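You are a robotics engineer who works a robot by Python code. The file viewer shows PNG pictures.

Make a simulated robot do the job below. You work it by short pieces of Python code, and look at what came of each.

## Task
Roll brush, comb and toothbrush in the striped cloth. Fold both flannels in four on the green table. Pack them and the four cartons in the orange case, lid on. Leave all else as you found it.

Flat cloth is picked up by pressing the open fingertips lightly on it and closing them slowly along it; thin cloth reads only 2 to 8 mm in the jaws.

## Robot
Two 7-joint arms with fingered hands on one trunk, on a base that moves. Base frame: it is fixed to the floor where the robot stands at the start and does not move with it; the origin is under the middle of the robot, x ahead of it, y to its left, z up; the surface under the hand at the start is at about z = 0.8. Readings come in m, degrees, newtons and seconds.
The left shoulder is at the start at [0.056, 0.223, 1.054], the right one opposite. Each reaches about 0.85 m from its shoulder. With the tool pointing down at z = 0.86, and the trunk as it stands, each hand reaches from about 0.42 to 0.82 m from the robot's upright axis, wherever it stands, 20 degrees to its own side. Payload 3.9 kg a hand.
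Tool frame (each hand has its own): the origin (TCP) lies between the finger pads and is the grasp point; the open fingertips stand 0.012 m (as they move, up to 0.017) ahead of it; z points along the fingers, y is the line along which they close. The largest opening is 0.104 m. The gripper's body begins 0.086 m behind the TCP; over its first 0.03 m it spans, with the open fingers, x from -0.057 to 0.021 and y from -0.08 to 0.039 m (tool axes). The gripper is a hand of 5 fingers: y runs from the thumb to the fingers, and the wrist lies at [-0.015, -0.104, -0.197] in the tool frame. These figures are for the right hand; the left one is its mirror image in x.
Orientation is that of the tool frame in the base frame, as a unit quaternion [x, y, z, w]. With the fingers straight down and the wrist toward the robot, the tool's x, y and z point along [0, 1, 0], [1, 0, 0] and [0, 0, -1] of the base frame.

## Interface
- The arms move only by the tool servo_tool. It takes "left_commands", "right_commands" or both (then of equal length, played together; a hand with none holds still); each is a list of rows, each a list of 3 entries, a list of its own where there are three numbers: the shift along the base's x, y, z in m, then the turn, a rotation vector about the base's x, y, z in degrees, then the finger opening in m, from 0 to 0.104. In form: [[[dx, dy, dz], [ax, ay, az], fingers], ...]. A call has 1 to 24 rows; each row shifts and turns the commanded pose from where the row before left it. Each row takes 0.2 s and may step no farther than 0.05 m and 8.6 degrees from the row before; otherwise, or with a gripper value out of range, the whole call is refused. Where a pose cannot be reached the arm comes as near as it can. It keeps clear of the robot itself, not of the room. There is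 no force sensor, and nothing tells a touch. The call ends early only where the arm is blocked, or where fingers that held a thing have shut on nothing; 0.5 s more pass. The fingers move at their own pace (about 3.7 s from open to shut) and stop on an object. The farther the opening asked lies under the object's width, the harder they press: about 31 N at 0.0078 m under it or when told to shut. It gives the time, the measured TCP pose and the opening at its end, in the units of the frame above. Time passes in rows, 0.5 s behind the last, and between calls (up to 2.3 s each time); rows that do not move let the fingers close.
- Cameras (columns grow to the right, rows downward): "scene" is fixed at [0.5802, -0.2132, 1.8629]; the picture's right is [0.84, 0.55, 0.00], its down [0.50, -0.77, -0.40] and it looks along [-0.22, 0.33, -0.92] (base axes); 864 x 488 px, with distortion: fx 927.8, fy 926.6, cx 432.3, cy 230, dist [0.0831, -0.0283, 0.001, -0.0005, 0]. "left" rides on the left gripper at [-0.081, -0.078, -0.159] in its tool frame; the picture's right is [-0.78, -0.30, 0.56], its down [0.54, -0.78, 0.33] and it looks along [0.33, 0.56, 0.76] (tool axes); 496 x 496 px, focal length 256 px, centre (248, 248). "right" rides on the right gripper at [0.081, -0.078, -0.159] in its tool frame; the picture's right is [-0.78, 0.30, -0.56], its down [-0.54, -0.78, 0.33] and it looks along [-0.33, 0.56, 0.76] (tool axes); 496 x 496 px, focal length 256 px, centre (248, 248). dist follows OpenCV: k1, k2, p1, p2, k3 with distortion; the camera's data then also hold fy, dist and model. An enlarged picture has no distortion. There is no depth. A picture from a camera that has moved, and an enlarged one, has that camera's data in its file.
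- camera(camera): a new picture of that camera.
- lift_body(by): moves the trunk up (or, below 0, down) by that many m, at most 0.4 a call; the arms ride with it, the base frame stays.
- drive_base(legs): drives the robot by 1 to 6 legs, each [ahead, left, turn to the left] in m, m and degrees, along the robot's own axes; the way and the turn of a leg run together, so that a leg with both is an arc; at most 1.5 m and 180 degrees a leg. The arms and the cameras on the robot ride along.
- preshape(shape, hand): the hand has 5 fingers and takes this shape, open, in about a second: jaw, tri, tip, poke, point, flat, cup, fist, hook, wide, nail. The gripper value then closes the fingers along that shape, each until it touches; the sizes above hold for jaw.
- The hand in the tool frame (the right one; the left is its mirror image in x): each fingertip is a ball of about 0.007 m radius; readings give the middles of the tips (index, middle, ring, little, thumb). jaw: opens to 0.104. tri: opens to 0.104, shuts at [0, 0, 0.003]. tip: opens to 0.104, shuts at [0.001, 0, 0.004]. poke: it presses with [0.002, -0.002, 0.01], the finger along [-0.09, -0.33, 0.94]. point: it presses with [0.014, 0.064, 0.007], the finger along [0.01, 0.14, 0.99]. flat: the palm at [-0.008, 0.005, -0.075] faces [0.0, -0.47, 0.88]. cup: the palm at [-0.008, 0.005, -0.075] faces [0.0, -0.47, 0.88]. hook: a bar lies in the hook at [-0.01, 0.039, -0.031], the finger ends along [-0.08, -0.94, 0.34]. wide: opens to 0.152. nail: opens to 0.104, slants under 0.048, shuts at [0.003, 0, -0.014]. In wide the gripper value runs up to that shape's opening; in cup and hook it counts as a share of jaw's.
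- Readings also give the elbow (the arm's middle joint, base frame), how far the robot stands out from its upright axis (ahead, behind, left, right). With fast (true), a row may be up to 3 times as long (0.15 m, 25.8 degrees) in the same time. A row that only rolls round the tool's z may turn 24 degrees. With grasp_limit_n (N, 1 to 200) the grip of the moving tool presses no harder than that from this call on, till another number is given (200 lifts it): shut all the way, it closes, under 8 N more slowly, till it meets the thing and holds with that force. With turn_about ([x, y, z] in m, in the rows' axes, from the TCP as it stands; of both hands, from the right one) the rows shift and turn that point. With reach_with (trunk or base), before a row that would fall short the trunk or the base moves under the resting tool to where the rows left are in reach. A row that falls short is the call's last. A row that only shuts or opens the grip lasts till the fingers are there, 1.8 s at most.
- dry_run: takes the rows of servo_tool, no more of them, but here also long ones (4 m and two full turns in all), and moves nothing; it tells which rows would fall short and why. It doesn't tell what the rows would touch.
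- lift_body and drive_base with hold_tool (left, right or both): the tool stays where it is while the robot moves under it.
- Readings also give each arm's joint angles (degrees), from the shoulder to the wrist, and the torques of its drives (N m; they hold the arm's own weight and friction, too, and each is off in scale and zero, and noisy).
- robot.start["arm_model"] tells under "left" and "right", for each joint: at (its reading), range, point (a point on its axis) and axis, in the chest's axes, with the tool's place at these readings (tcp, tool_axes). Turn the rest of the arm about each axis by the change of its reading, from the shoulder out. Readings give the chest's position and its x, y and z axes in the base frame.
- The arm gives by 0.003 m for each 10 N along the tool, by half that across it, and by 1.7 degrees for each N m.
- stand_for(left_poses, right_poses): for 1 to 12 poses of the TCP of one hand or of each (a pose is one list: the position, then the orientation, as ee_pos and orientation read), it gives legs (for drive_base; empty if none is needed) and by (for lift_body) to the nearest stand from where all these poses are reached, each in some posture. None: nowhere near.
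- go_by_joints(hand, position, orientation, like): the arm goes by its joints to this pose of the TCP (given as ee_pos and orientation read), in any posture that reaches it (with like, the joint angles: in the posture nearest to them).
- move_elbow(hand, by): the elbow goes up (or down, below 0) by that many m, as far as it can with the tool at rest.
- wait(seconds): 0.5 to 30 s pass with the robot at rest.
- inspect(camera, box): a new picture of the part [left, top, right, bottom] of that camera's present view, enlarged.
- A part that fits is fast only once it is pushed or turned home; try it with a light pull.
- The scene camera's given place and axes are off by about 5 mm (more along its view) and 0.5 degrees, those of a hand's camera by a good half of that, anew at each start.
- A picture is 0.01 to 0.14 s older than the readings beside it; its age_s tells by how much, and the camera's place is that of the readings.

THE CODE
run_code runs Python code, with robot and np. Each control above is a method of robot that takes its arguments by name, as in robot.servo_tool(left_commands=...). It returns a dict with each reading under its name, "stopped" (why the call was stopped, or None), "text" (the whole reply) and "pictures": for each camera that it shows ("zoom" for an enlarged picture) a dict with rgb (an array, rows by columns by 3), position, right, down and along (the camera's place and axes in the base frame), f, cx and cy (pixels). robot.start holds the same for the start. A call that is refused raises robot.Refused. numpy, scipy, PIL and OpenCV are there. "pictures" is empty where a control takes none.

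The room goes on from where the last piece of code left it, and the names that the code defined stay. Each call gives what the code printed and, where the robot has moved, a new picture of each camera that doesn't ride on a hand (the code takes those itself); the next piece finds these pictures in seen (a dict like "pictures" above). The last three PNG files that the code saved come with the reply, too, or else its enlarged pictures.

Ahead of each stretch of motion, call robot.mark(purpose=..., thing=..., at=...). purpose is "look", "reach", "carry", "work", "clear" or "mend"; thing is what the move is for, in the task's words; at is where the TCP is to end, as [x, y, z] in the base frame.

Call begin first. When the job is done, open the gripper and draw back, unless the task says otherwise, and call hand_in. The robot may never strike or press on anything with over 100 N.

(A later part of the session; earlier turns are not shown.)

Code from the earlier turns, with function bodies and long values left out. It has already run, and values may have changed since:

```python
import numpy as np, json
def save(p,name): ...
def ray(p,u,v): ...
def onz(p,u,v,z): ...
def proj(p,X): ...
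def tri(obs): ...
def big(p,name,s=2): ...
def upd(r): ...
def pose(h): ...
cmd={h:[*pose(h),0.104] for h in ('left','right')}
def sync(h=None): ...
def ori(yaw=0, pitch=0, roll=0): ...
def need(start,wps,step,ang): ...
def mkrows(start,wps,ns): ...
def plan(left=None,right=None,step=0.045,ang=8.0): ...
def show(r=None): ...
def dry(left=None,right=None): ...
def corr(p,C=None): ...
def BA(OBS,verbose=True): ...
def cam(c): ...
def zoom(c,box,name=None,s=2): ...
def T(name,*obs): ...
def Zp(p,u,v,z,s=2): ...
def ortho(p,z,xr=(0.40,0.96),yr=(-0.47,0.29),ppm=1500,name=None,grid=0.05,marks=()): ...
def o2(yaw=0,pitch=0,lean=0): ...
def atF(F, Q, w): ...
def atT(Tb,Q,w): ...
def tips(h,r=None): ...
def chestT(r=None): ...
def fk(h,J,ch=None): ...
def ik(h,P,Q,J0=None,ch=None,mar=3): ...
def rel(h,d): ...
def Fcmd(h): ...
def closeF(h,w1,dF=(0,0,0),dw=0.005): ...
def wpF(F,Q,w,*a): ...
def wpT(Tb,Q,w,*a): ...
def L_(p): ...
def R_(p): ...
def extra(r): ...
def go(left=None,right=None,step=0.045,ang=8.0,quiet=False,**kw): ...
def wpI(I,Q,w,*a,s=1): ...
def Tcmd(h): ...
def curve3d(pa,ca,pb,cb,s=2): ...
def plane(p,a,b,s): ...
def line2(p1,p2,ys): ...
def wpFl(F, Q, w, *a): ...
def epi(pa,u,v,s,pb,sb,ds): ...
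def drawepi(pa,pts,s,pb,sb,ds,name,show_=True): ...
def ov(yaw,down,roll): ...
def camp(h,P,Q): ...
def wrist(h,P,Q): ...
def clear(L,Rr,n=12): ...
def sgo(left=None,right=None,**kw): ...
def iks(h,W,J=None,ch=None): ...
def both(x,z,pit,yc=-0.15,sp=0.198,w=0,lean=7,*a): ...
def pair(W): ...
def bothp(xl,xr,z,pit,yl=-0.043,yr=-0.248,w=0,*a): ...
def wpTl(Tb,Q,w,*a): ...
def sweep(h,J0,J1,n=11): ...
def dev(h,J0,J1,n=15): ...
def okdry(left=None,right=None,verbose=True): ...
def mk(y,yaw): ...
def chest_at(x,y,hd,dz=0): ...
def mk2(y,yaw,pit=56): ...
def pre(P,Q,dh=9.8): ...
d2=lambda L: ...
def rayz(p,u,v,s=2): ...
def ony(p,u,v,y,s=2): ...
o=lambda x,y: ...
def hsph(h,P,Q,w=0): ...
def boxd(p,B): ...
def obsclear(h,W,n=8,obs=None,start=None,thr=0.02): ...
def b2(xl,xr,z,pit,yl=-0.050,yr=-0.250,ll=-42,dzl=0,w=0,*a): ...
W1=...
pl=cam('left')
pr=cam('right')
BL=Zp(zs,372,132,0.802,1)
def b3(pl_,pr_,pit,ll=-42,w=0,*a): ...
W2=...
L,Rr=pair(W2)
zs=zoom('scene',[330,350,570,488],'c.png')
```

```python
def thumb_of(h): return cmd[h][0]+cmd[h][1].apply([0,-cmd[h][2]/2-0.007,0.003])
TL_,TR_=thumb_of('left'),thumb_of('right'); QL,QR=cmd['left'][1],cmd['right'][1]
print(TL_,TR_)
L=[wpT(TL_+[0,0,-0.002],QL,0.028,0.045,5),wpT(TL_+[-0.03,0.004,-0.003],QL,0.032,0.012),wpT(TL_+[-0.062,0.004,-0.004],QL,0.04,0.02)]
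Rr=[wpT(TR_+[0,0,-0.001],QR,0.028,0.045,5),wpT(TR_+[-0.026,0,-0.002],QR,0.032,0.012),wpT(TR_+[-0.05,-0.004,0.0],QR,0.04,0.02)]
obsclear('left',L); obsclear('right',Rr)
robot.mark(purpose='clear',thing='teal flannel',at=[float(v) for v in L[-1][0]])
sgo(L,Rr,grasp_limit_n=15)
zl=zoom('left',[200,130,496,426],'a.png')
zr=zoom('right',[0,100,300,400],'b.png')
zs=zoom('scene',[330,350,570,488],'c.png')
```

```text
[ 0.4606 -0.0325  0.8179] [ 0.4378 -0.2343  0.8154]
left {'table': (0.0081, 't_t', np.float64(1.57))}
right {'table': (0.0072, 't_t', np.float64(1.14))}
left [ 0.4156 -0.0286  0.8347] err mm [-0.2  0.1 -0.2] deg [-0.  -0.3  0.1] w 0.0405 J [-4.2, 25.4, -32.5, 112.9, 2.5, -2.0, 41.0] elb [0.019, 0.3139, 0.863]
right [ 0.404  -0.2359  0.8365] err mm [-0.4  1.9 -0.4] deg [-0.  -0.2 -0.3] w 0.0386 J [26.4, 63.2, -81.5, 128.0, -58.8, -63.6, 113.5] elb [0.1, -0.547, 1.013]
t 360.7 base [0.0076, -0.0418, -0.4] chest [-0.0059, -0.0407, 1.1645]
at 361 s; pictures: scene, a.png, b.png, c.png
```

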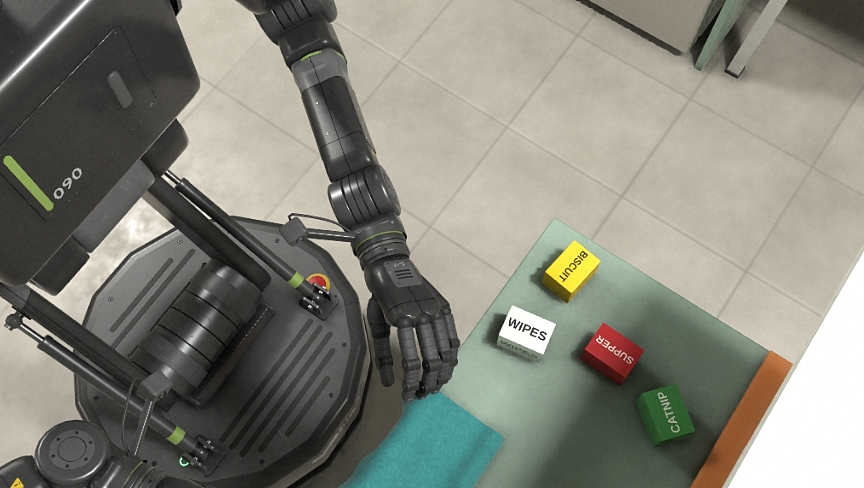

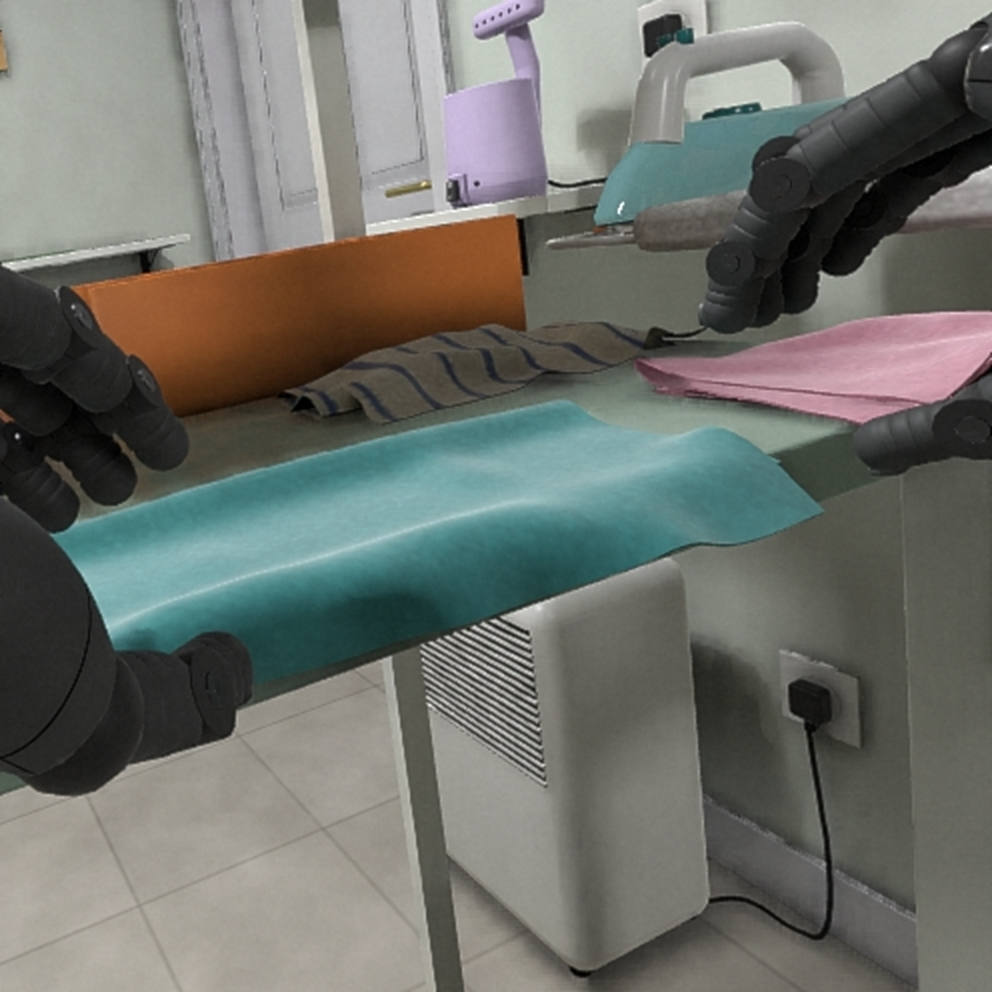

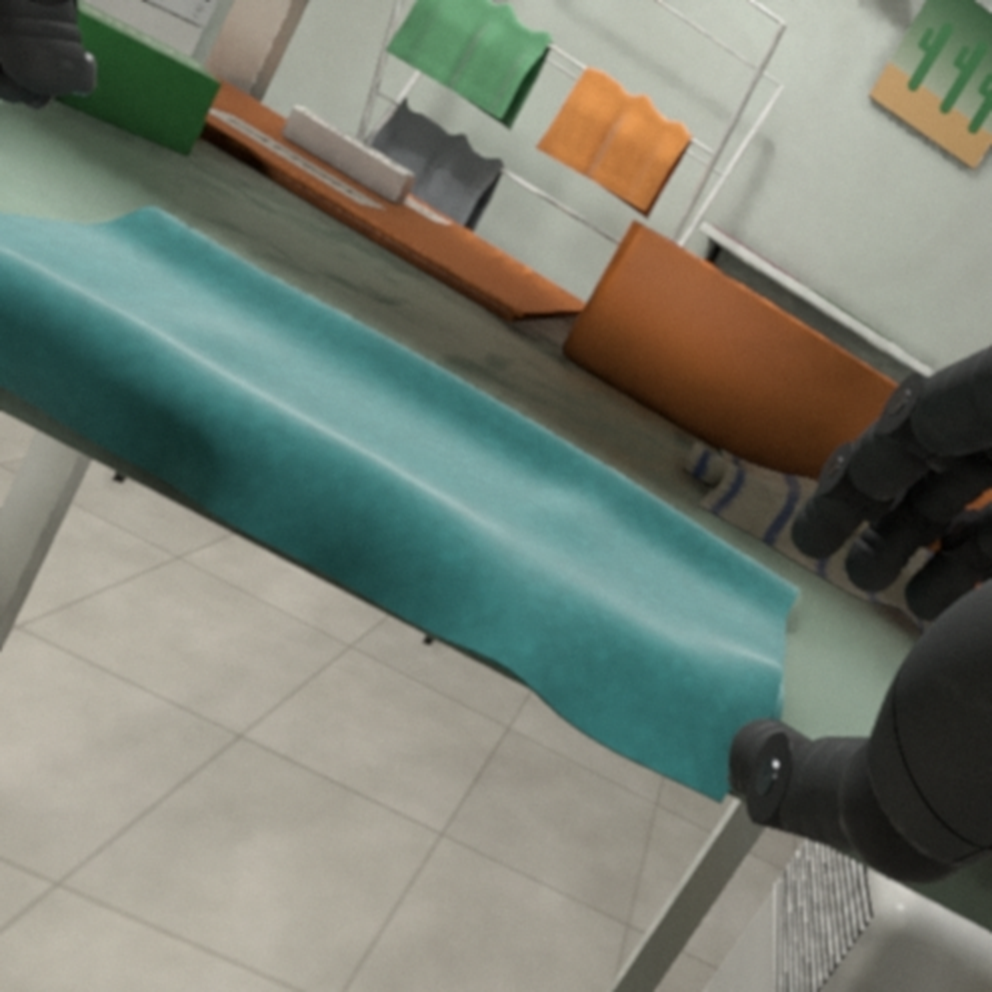

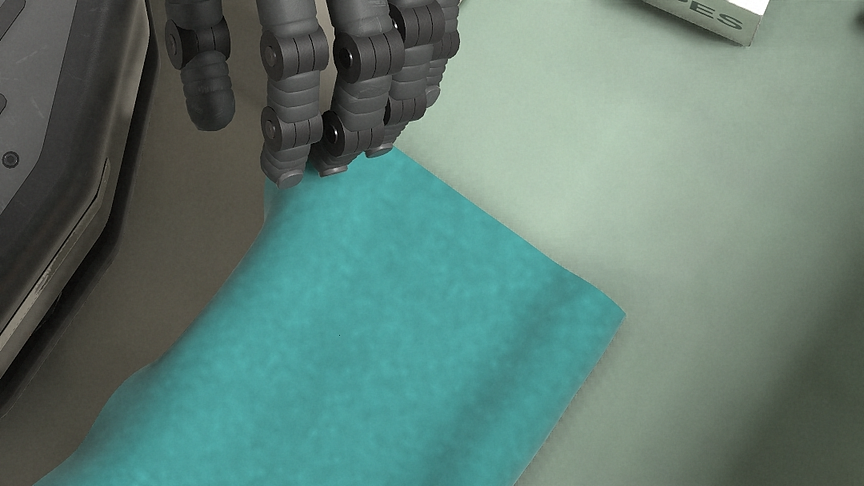

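```python
TRc=T('top right corner',(zl,823,512,2),(zr,720,800,2))
FR=T('fold right',(zl,568,401,2),(zr,798,593,2))
FL=T('fold left',(zs,625,314,1),(zr,155,208,2))
print('bottom right',Zp(zl,780,461,0.799))
print('right side edge of top layer'); 
E=curve3d(zl,[(568,401),(600,420),(640,432),(680,433),(720,428),(750,443),(780,463),(800,487),(823,512)],zr,[(798,593),(788,612),(784,650),(783,675),(778,700),(760,735),(740,770),(720,800)])
print('hem'); H=curve3d(zr,[(720,800),(620,750),(560,715),(520,680),(430,635),(300,565),(150,480),(20,405)],zl,[(823,512),(770,533),(730,545),(695,545),(660,557),(560,590),(450,622),(350,655),(255,685)])
pl=cam('left');pr=cam('right');big(pl,'a.png');big(pr,'b.png')
```

```text
top right corner [ 0.4087 -0.2415  0.7885] [[0.4, 0.6], [0.4, -0.7]]
fold right [ 0.5191 -0.2572  0.8108] [[0.2, 0.6], [0.4, -0.5]]
fold left [ 0.5434 -0.0077  0.8096] [[1.1, -11.1], [5.6, 3.5]]
bottom right [ 0.4295 -0.2545  0.799 ]
right side edge of top layer
(np.float64(568.0), np.float64(401.0)) [ 0.5191 -0.2572  0.8108] 1.27
(np.float64(600.0), np.float64(420.0)) [ 0.5012 -0.2548  0.8052] 0.14
(np.float64(640.0), np.float64(432.0)) [ 0.4824 -0.2542  0.8027] 0.24
(np.float64(680.0), np.float64(433.0)) [ 0.4631 -0.2514  0.8054] 0.1
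(np.float64(720.0), np.float64(428.0)) [ 0.4445 -0.2473  0.8104] 0.2
(np.float64(750.0), np.float64(443.0)) [ 0.4347 -0.2477  0.8063] 0.24
(np.float64(780.0), np.float64(463.0)) [ 0.4236 -0.2454  0.8015] 0.2
(np.float64(800.0), np.float64(487.0)) [ 0.4169 -0.244   0.7948] 0.14
(np.float64(823.0), np.float64(512.0)) [ 0.409  -0.2416  0.7888] 0.1
hem
(np.float64(720.0), np.float64(800.0)) [ 0.4225 -0.2459  0.7799] 0.1
(np.float64(620.0), np.float64(750.0)) [ 0.4064 -0.214   0.79  ] 1.89
(np.float64(560.0), np.float64(715.0)) [ 0.3958 -0.1972  0.7973] 1.36
(np.float64(520.0), np.float64(680.0)) [ 0.4048 -0.1863  0.7949] 0.1
(np.float64(430.0), np.float64(635.0)) [ 0.3702 -0.1687  0.8145] 0.1
(np.float64(300.0), np.float64(565.0)) [ 0.3618 -0.1471  0.82  ] 0.28
(np.float64(150.0), np.float64(480.0)) [ 0.3495 -0.1282  0.8282] 0.14
(np.float64(20.0), np.float64(405.0)) [ 0.3395 -0.1162  0.8348] 0.1
at 361 s; pictures: a.png, b.png
```

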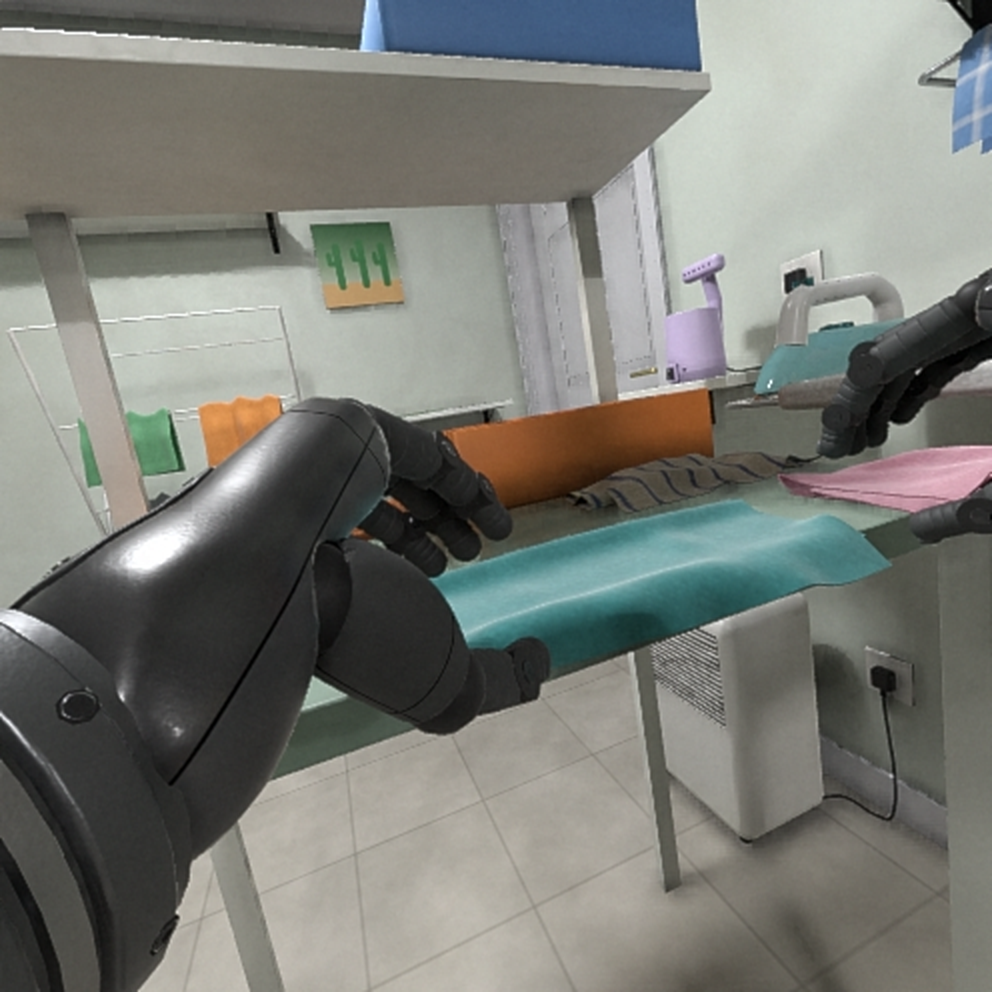

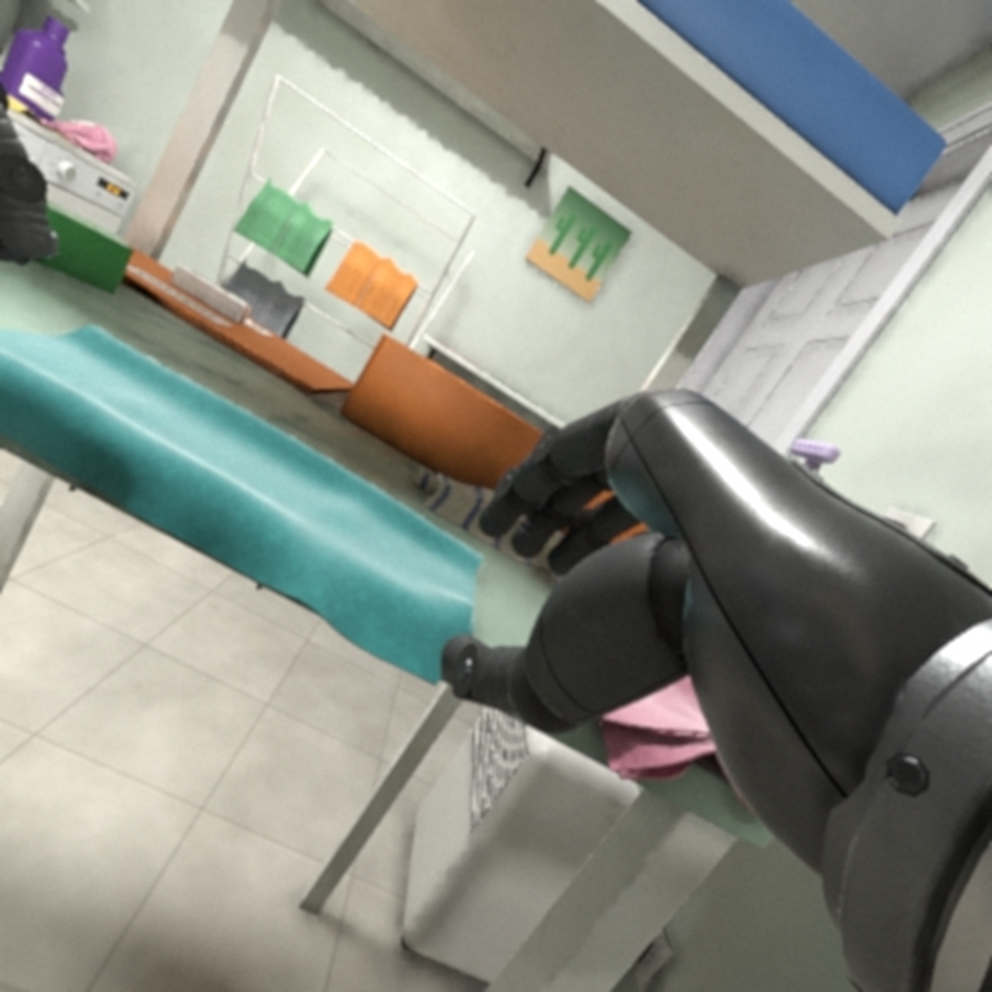

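```python
zs=zoom('scene',[330,370,450,488],'a.png')
zl2=zoom('left',[200,280,330,410],'b.png')
I=ortho(zs,0.785,(0.40,0.47),(-0.13,0.02),6000,'c.png',0.01)
def onx(p,u,v,x,s=2):
    q=corr(p); c=q['position']; X=onz(q,u/s,v/s,c[2]-0.05); d=X-c; return c+d*(x-c[0])/d[0]
for u,v in [(255,685),(350,655),(450,622),(560,590),(660,557)]: print(onx(zl,u,v,0.425),onx(zl,u,v,0.435))
print(corr(zl)['position'])
```

```text
[ 0.425  -0.0475  0.7924] [ 0.435  -0.0519  0.7866]
[ 0.425  -0.0757  0.7909] [ 0.435  -0.0817  0.785 ]
[ 0.425  -0.1086  0.7895] [ 0.435  -0.1163  0.7835]
[ 0.425  -0.1487  0.7865] [ 0.435  -0.1586  0.7804]
[ 0.425  -0.1898  0.7847] [ 0.435  -0.2019  0.7785]
[0.2409 0.0337 0.9   ]
at 361 s; pictures: a.png, b.png, c.png
```

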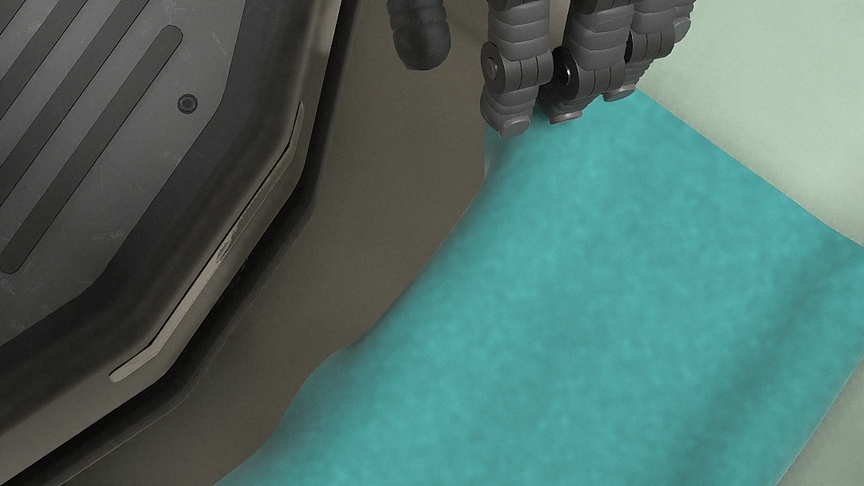

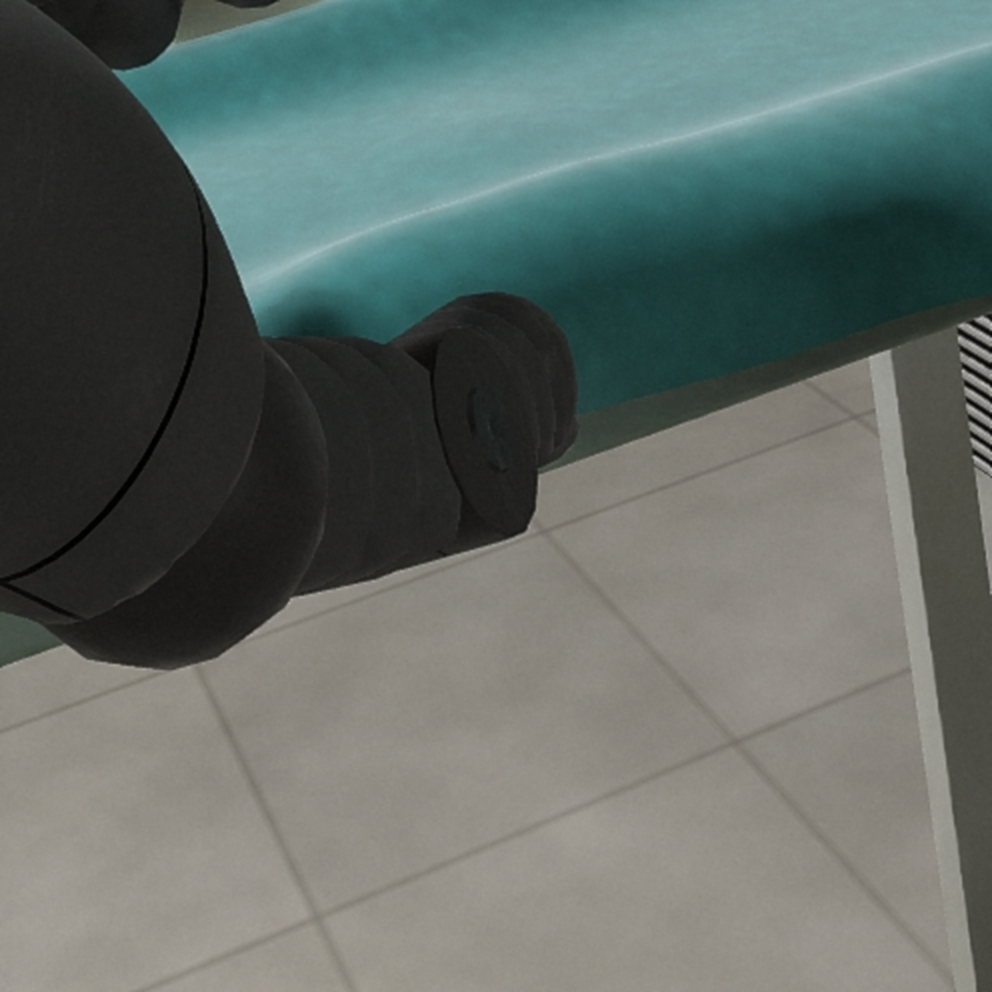

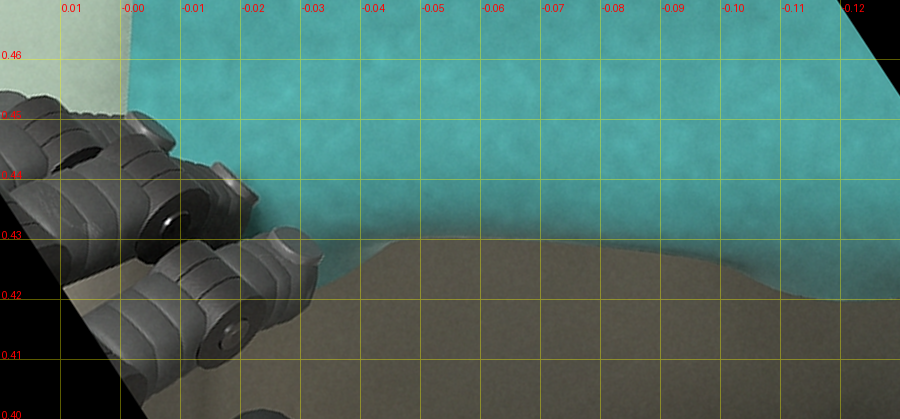

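```python
QL=o2(-8,56,-12); QR=o2(3,56,5)
L=[wpT((0.402,-0.024,0.783),o2(-8,52,-22),0.055),wpT((0.431,-0.023,0.774),QL,0.06,0.02),wpT((0.432,-0.023,0.8125),QL,0.04,0.012)]
Rr=[wpT((0.391,-0.231,0.783),o2(3,52,6),0.055),wpT((0.413,-0.228,0.774),QR,0.06,0.02),wpT((0.4135,-0.228,0.8125),QR,0.04,0.012)]
obsclear('left',L); obsclear('right',Rr); iks('left',L); iks('right',Rr)
robot.mark(purpose='mend',thing='teal flannel',at=[float(v) for v in L[-1][0]])
sgo(L,Rr,grasp_limit_n=15)
zl=zoom('left',[200,130,496,426],'a.png')
zr=zoom('right',[0,100,300,400],'b.png')
zs=zoom('scene',[330,350,570,488],'c.png')
```

```text
left {'table': (0.0053, 't_t', np.float64(2.71))}
right {'table': (0.0157, 't_t', np.float64(2.71))}
left [ 0.421 -0.026  0.812] [-14.   8. -24. 111. -13.  -1.  27.] 0.0 0.0 elb [-0.04  0.22  0.85] wr [0.23 0.09 0.84]
left [ 0.449 -0.025  0.806] [-15.  -4. -18. 105. -20.   4.  18.] 0.0 0.0 elb [-0.05  0.15  0.85] wr [0.24 0.06 0.83]
left [ 0.445 -0.024  0.837] [-15.  -3. -20. 111. -20.  -2.  18.] 0.0 0.0 elb [-0.05  0.16  0.85] wr [0.24 0.06 0.86]
right [ 0.41  -0.23   0.812] [ 24.  58. -83. 119. -70. -66. 119.] 0.0 0.0 elb [ 0.1  -0.53  0.99] wr [ 0.19 -0.28  0.85]
right [ 0.431 -0.227  0.806] [ 25.  54. -83. 113. -73. -67. 121.] 0.0 0.0 elb [ 0.11 -0.52  0.97] wr [ 0.21 -0.27  0.83]
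right [ 0.426 -0.228  0.837] [ 26.  57. -82. 120. -70. -67. 117.] 0.0 0.0 elb [ 0.11 -0.53  0.98] wr [ 0.21 -0.27  0.86]
left [ 0.4442 -0.0247  0.8368] err mm [-0.4 -0.6  0.3] deg [ 0.1  0.1 -0. ] w 0.0374 J [-15.5, -3.2, -20.3, 111.8, -20.8, -2.2, 18.2] elb [-0.048, 0.158, 0.847]
right [ 0.425  -0.2255  0.8371] err mm [-1.1  2.1  0.5] deg [ 0.2 -0.2  0. ] w 0.0386 J [25.7, 56.8, -81.8, 120.0, -70.7, -67.8, 117.2] elb [0.111, -0.527, 0.984]
t 362.7 base [0.0077, -0.0417, -0.4] chest [-0.0061, -0.0413, 1.1646]
at 363 s; pictures: scene, a.png, b.png, c.png
```

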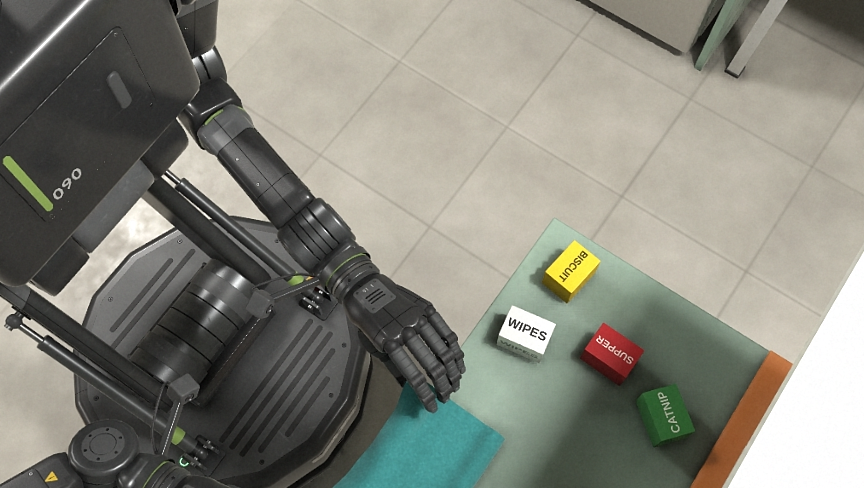

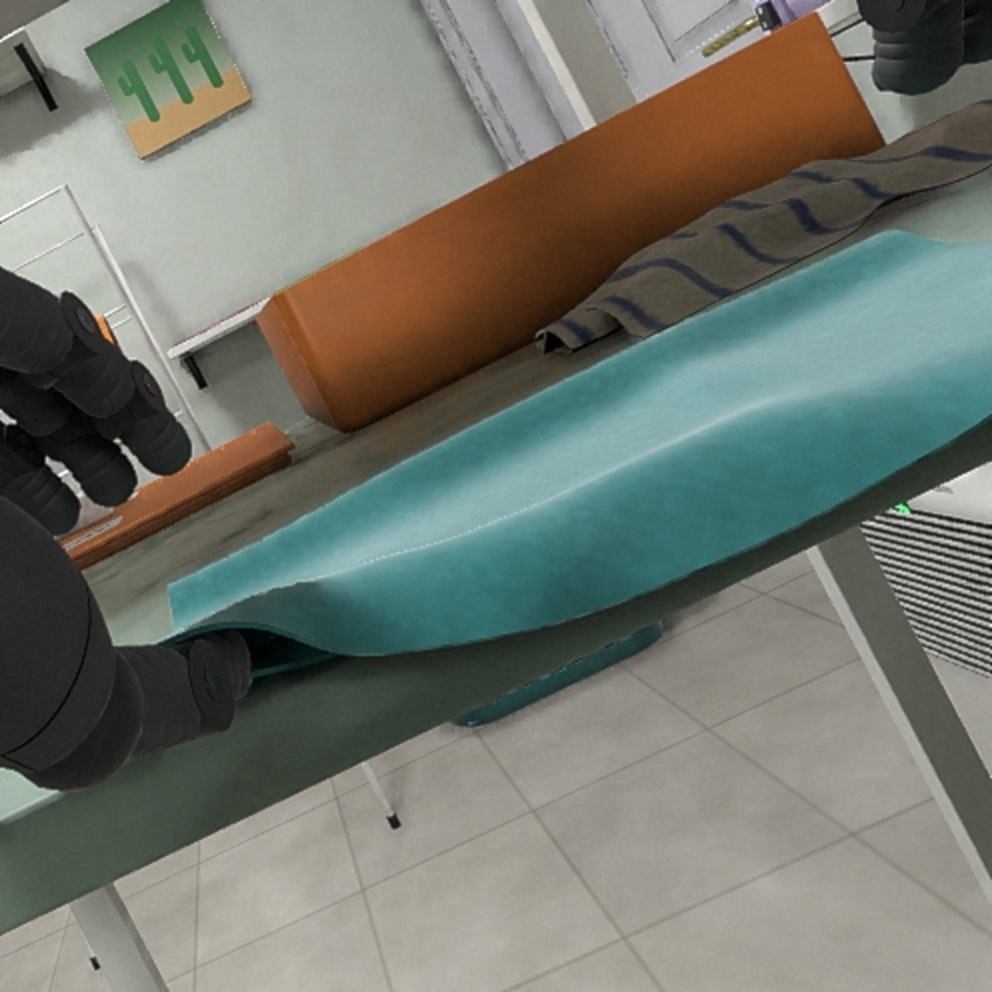

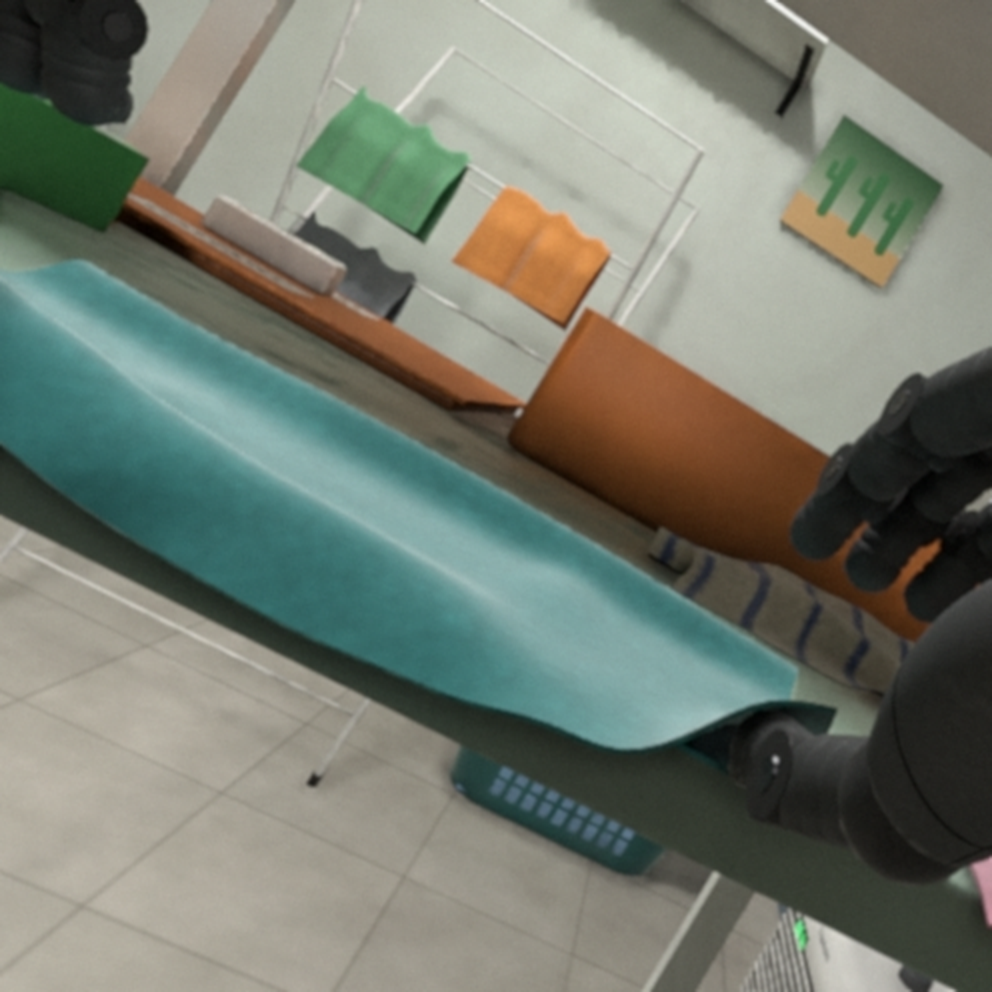

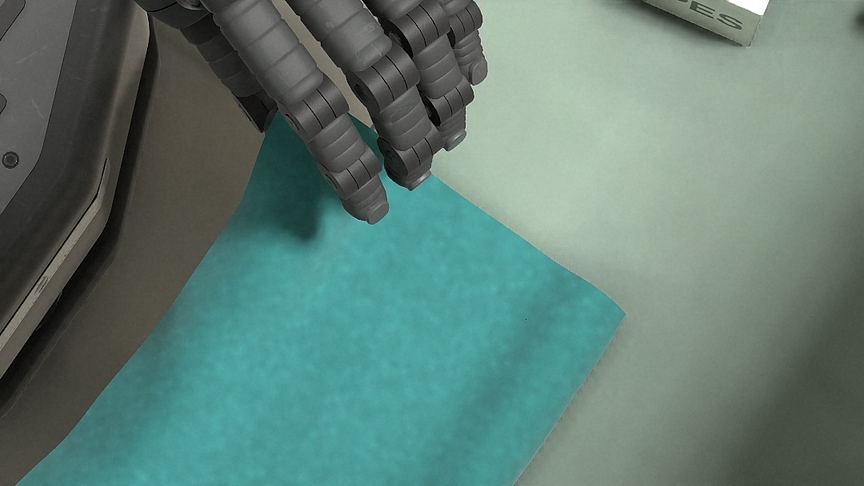

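```python
print('hem left',Zp(zs,278,112,0.822,1),Zp(zs,262,150,0.82,1),Zp(zs,240,205,0.812,1))
L=[wpT((0.432,-0.023,0.8155),QL,0.0,0.045,7)]; Rr=[wpT((0.4135,-0.2285,0.8155),QR,0.0,0.045,7)]
go(L,Rr,grasp_limit_n=15)
pl=cam('left');pr=cam('right')
zl=zoom('left',[200,200,496,496],'a.png')
zr=zoom('right',[0,130,300,430],'b.png')
zs=zoom('scene',[330,350,570,488],'c.png')
```

```text
hem left [ 0.419  -0.0194  0.822 ] [ 0.4213 -0.0321  0.82  ] [ 0.4241 -0.0493  0.812 ]
left [ 0.4336 -0.0225  0.8234] err mm [0.  0.1 0.5] deg [ 0. -0.  0.] w 0.0 J [-17.7, -3.5, -19.5, 110.7, -21.0, 1.1, 17.9] elb [-0.06, 0.157, 0.851]
right [ 0.4143 -0.2265  0.8235] err mm [-0.6  2.2  0.5] deg [ 0.2 -0.2  0. ] w 0.0 J [23.8, 56.3, -82.6, 118.5, -73.5, -68.9, 118.9] elb [0.105, -0.525, 0.979]
t 364.9 base [0.0076, -0.0418, -0.4] chest [-0.0063, -0.0413, 1.1647]
at 366 s; pictures: scene, a.png, b.png, c.png
```

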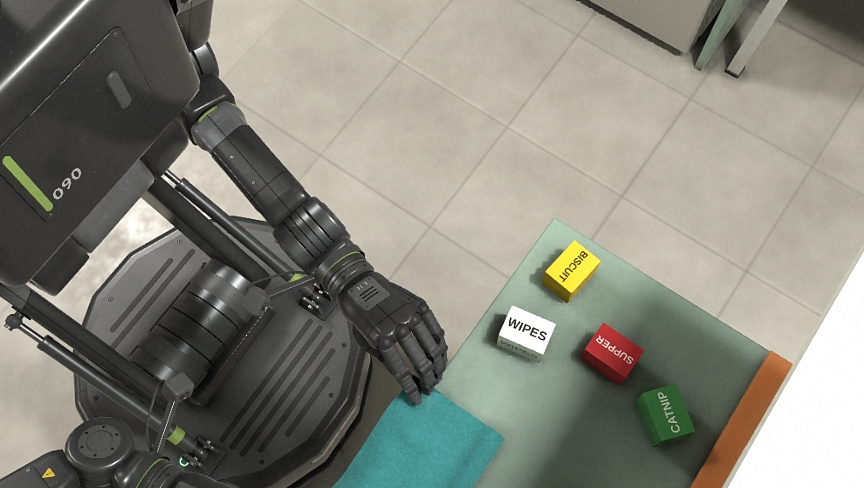

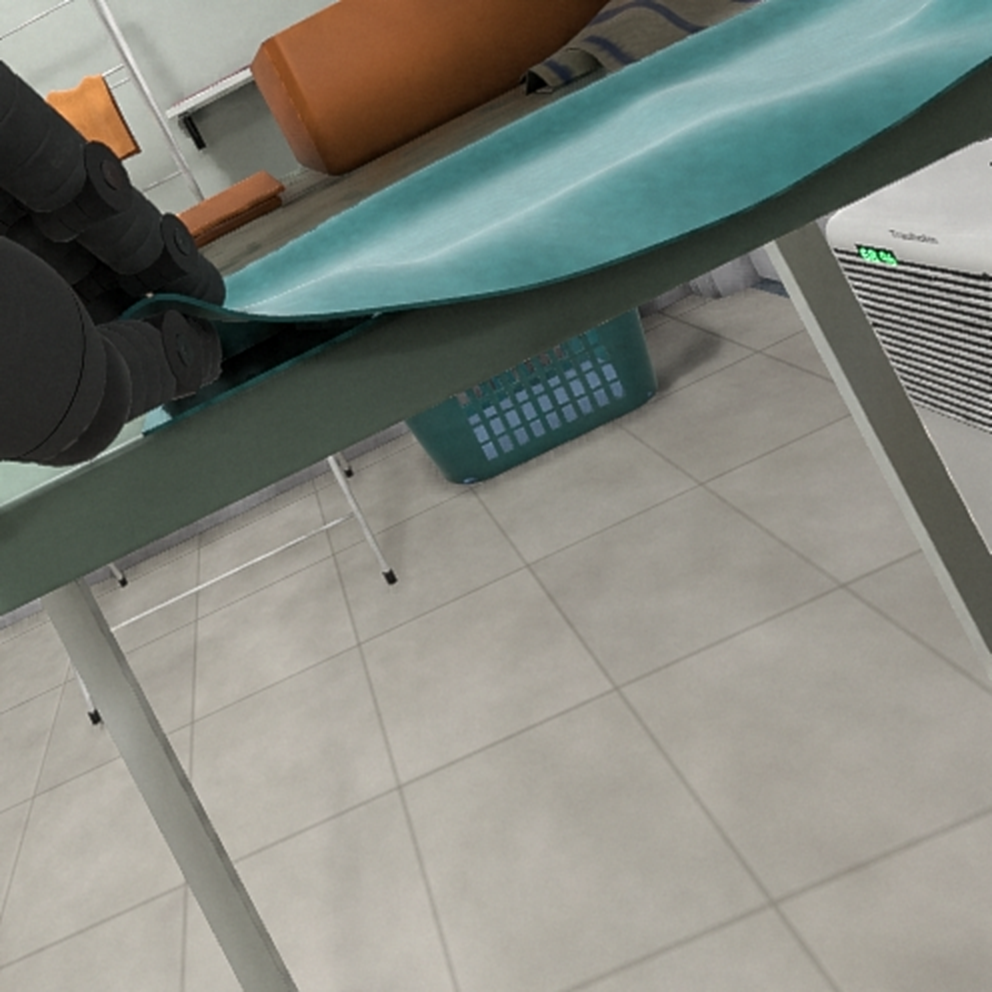

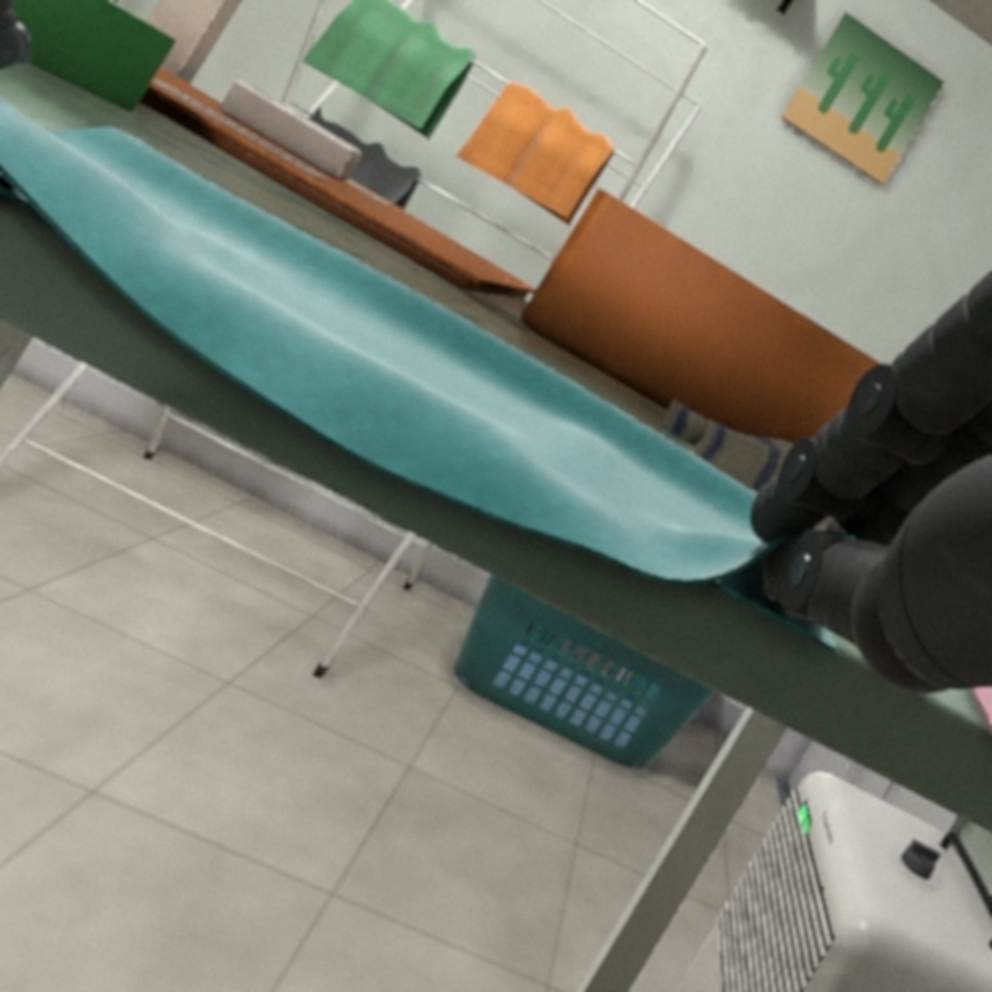

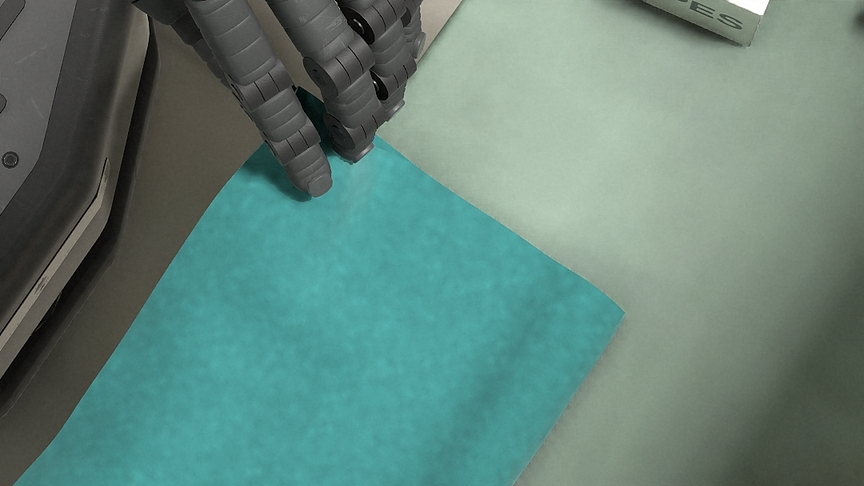

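```python
print(Zp(zs,298,88,0.826,1))
def b4(dx,z,pit,dy=0,*a):
    return (np.array([0.445+dx,-0.0226+dy-0.087*(dx+0.011),z]),o2(-8,pit,-12),0,*a),(np.array([0.4245+dx,-0.2287+dy-0.087*(dx+0.011),z]),o2(3,pit,5),0,*a)
W=[b4(0.008,0.852,48,0),b4(0.045,0.88,34,-0.001),b4(0.092,0.883,20,-0.002),b4(0.060,0.869,36,-0.002),b4(0.032,0.844,49,-0.002),b4(0.0175,0.8235,56,-0.002,0.012)]
L,Rr=pair(W); obsclear('left',L); obsclear('right',Rr); print(L[-1][0],Rr[-1][0])
robot.mark(purpose='mend',thing='teal flannel',at=[float(v) for v in L[-1][0]])
sgo(L,Rr,step=0.025,grasp_limit_n=15)
zl=zoom('left',[200,130,496,426],'a.png')
zr=zoom('right',[0,130,300,430],'b.png')
zs=zoom('scene',[330,350,570,488],'c.png')
```

```text
[ 0.4206 -0.0102  0.826 ]
left {'table': (0.0087, 't_t', np.float64(6.0))}
right {'table': (0.0087, 't_t', np.float64(6.0))}
[ 0.4625 -0.0271  0.8235] [ 0.442  -0.2332  0.8235]
left [ 0.4621 -0.0271  0.8243] err mm [-0.4 -0.   0.8] deg [ 0.2 -0.2 -0.2] w 0.0 J [-12.3, -3.5, -19.5, 107.0, -55.4, -0.2, 53.7] elb [-0.03, 0.157, 0.843]
right [ 0.4409 -0.2319  0.8241] err mm [-1.1  1.3  0.6] deg [ 0.1 -0.2 -0. ] w 0.0 J [24.6, 55.5, -78.8, 115.8, -71.4, -64.7, 119.4] elb [0.11, -0.523, 0.978]
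t 368.7 base [0.0076, -0.0418, -0.4] chest [-0.0061, -0.0416, 1.1644]
at 369 s; pictures: scene, a.png, b.png, c.png
```

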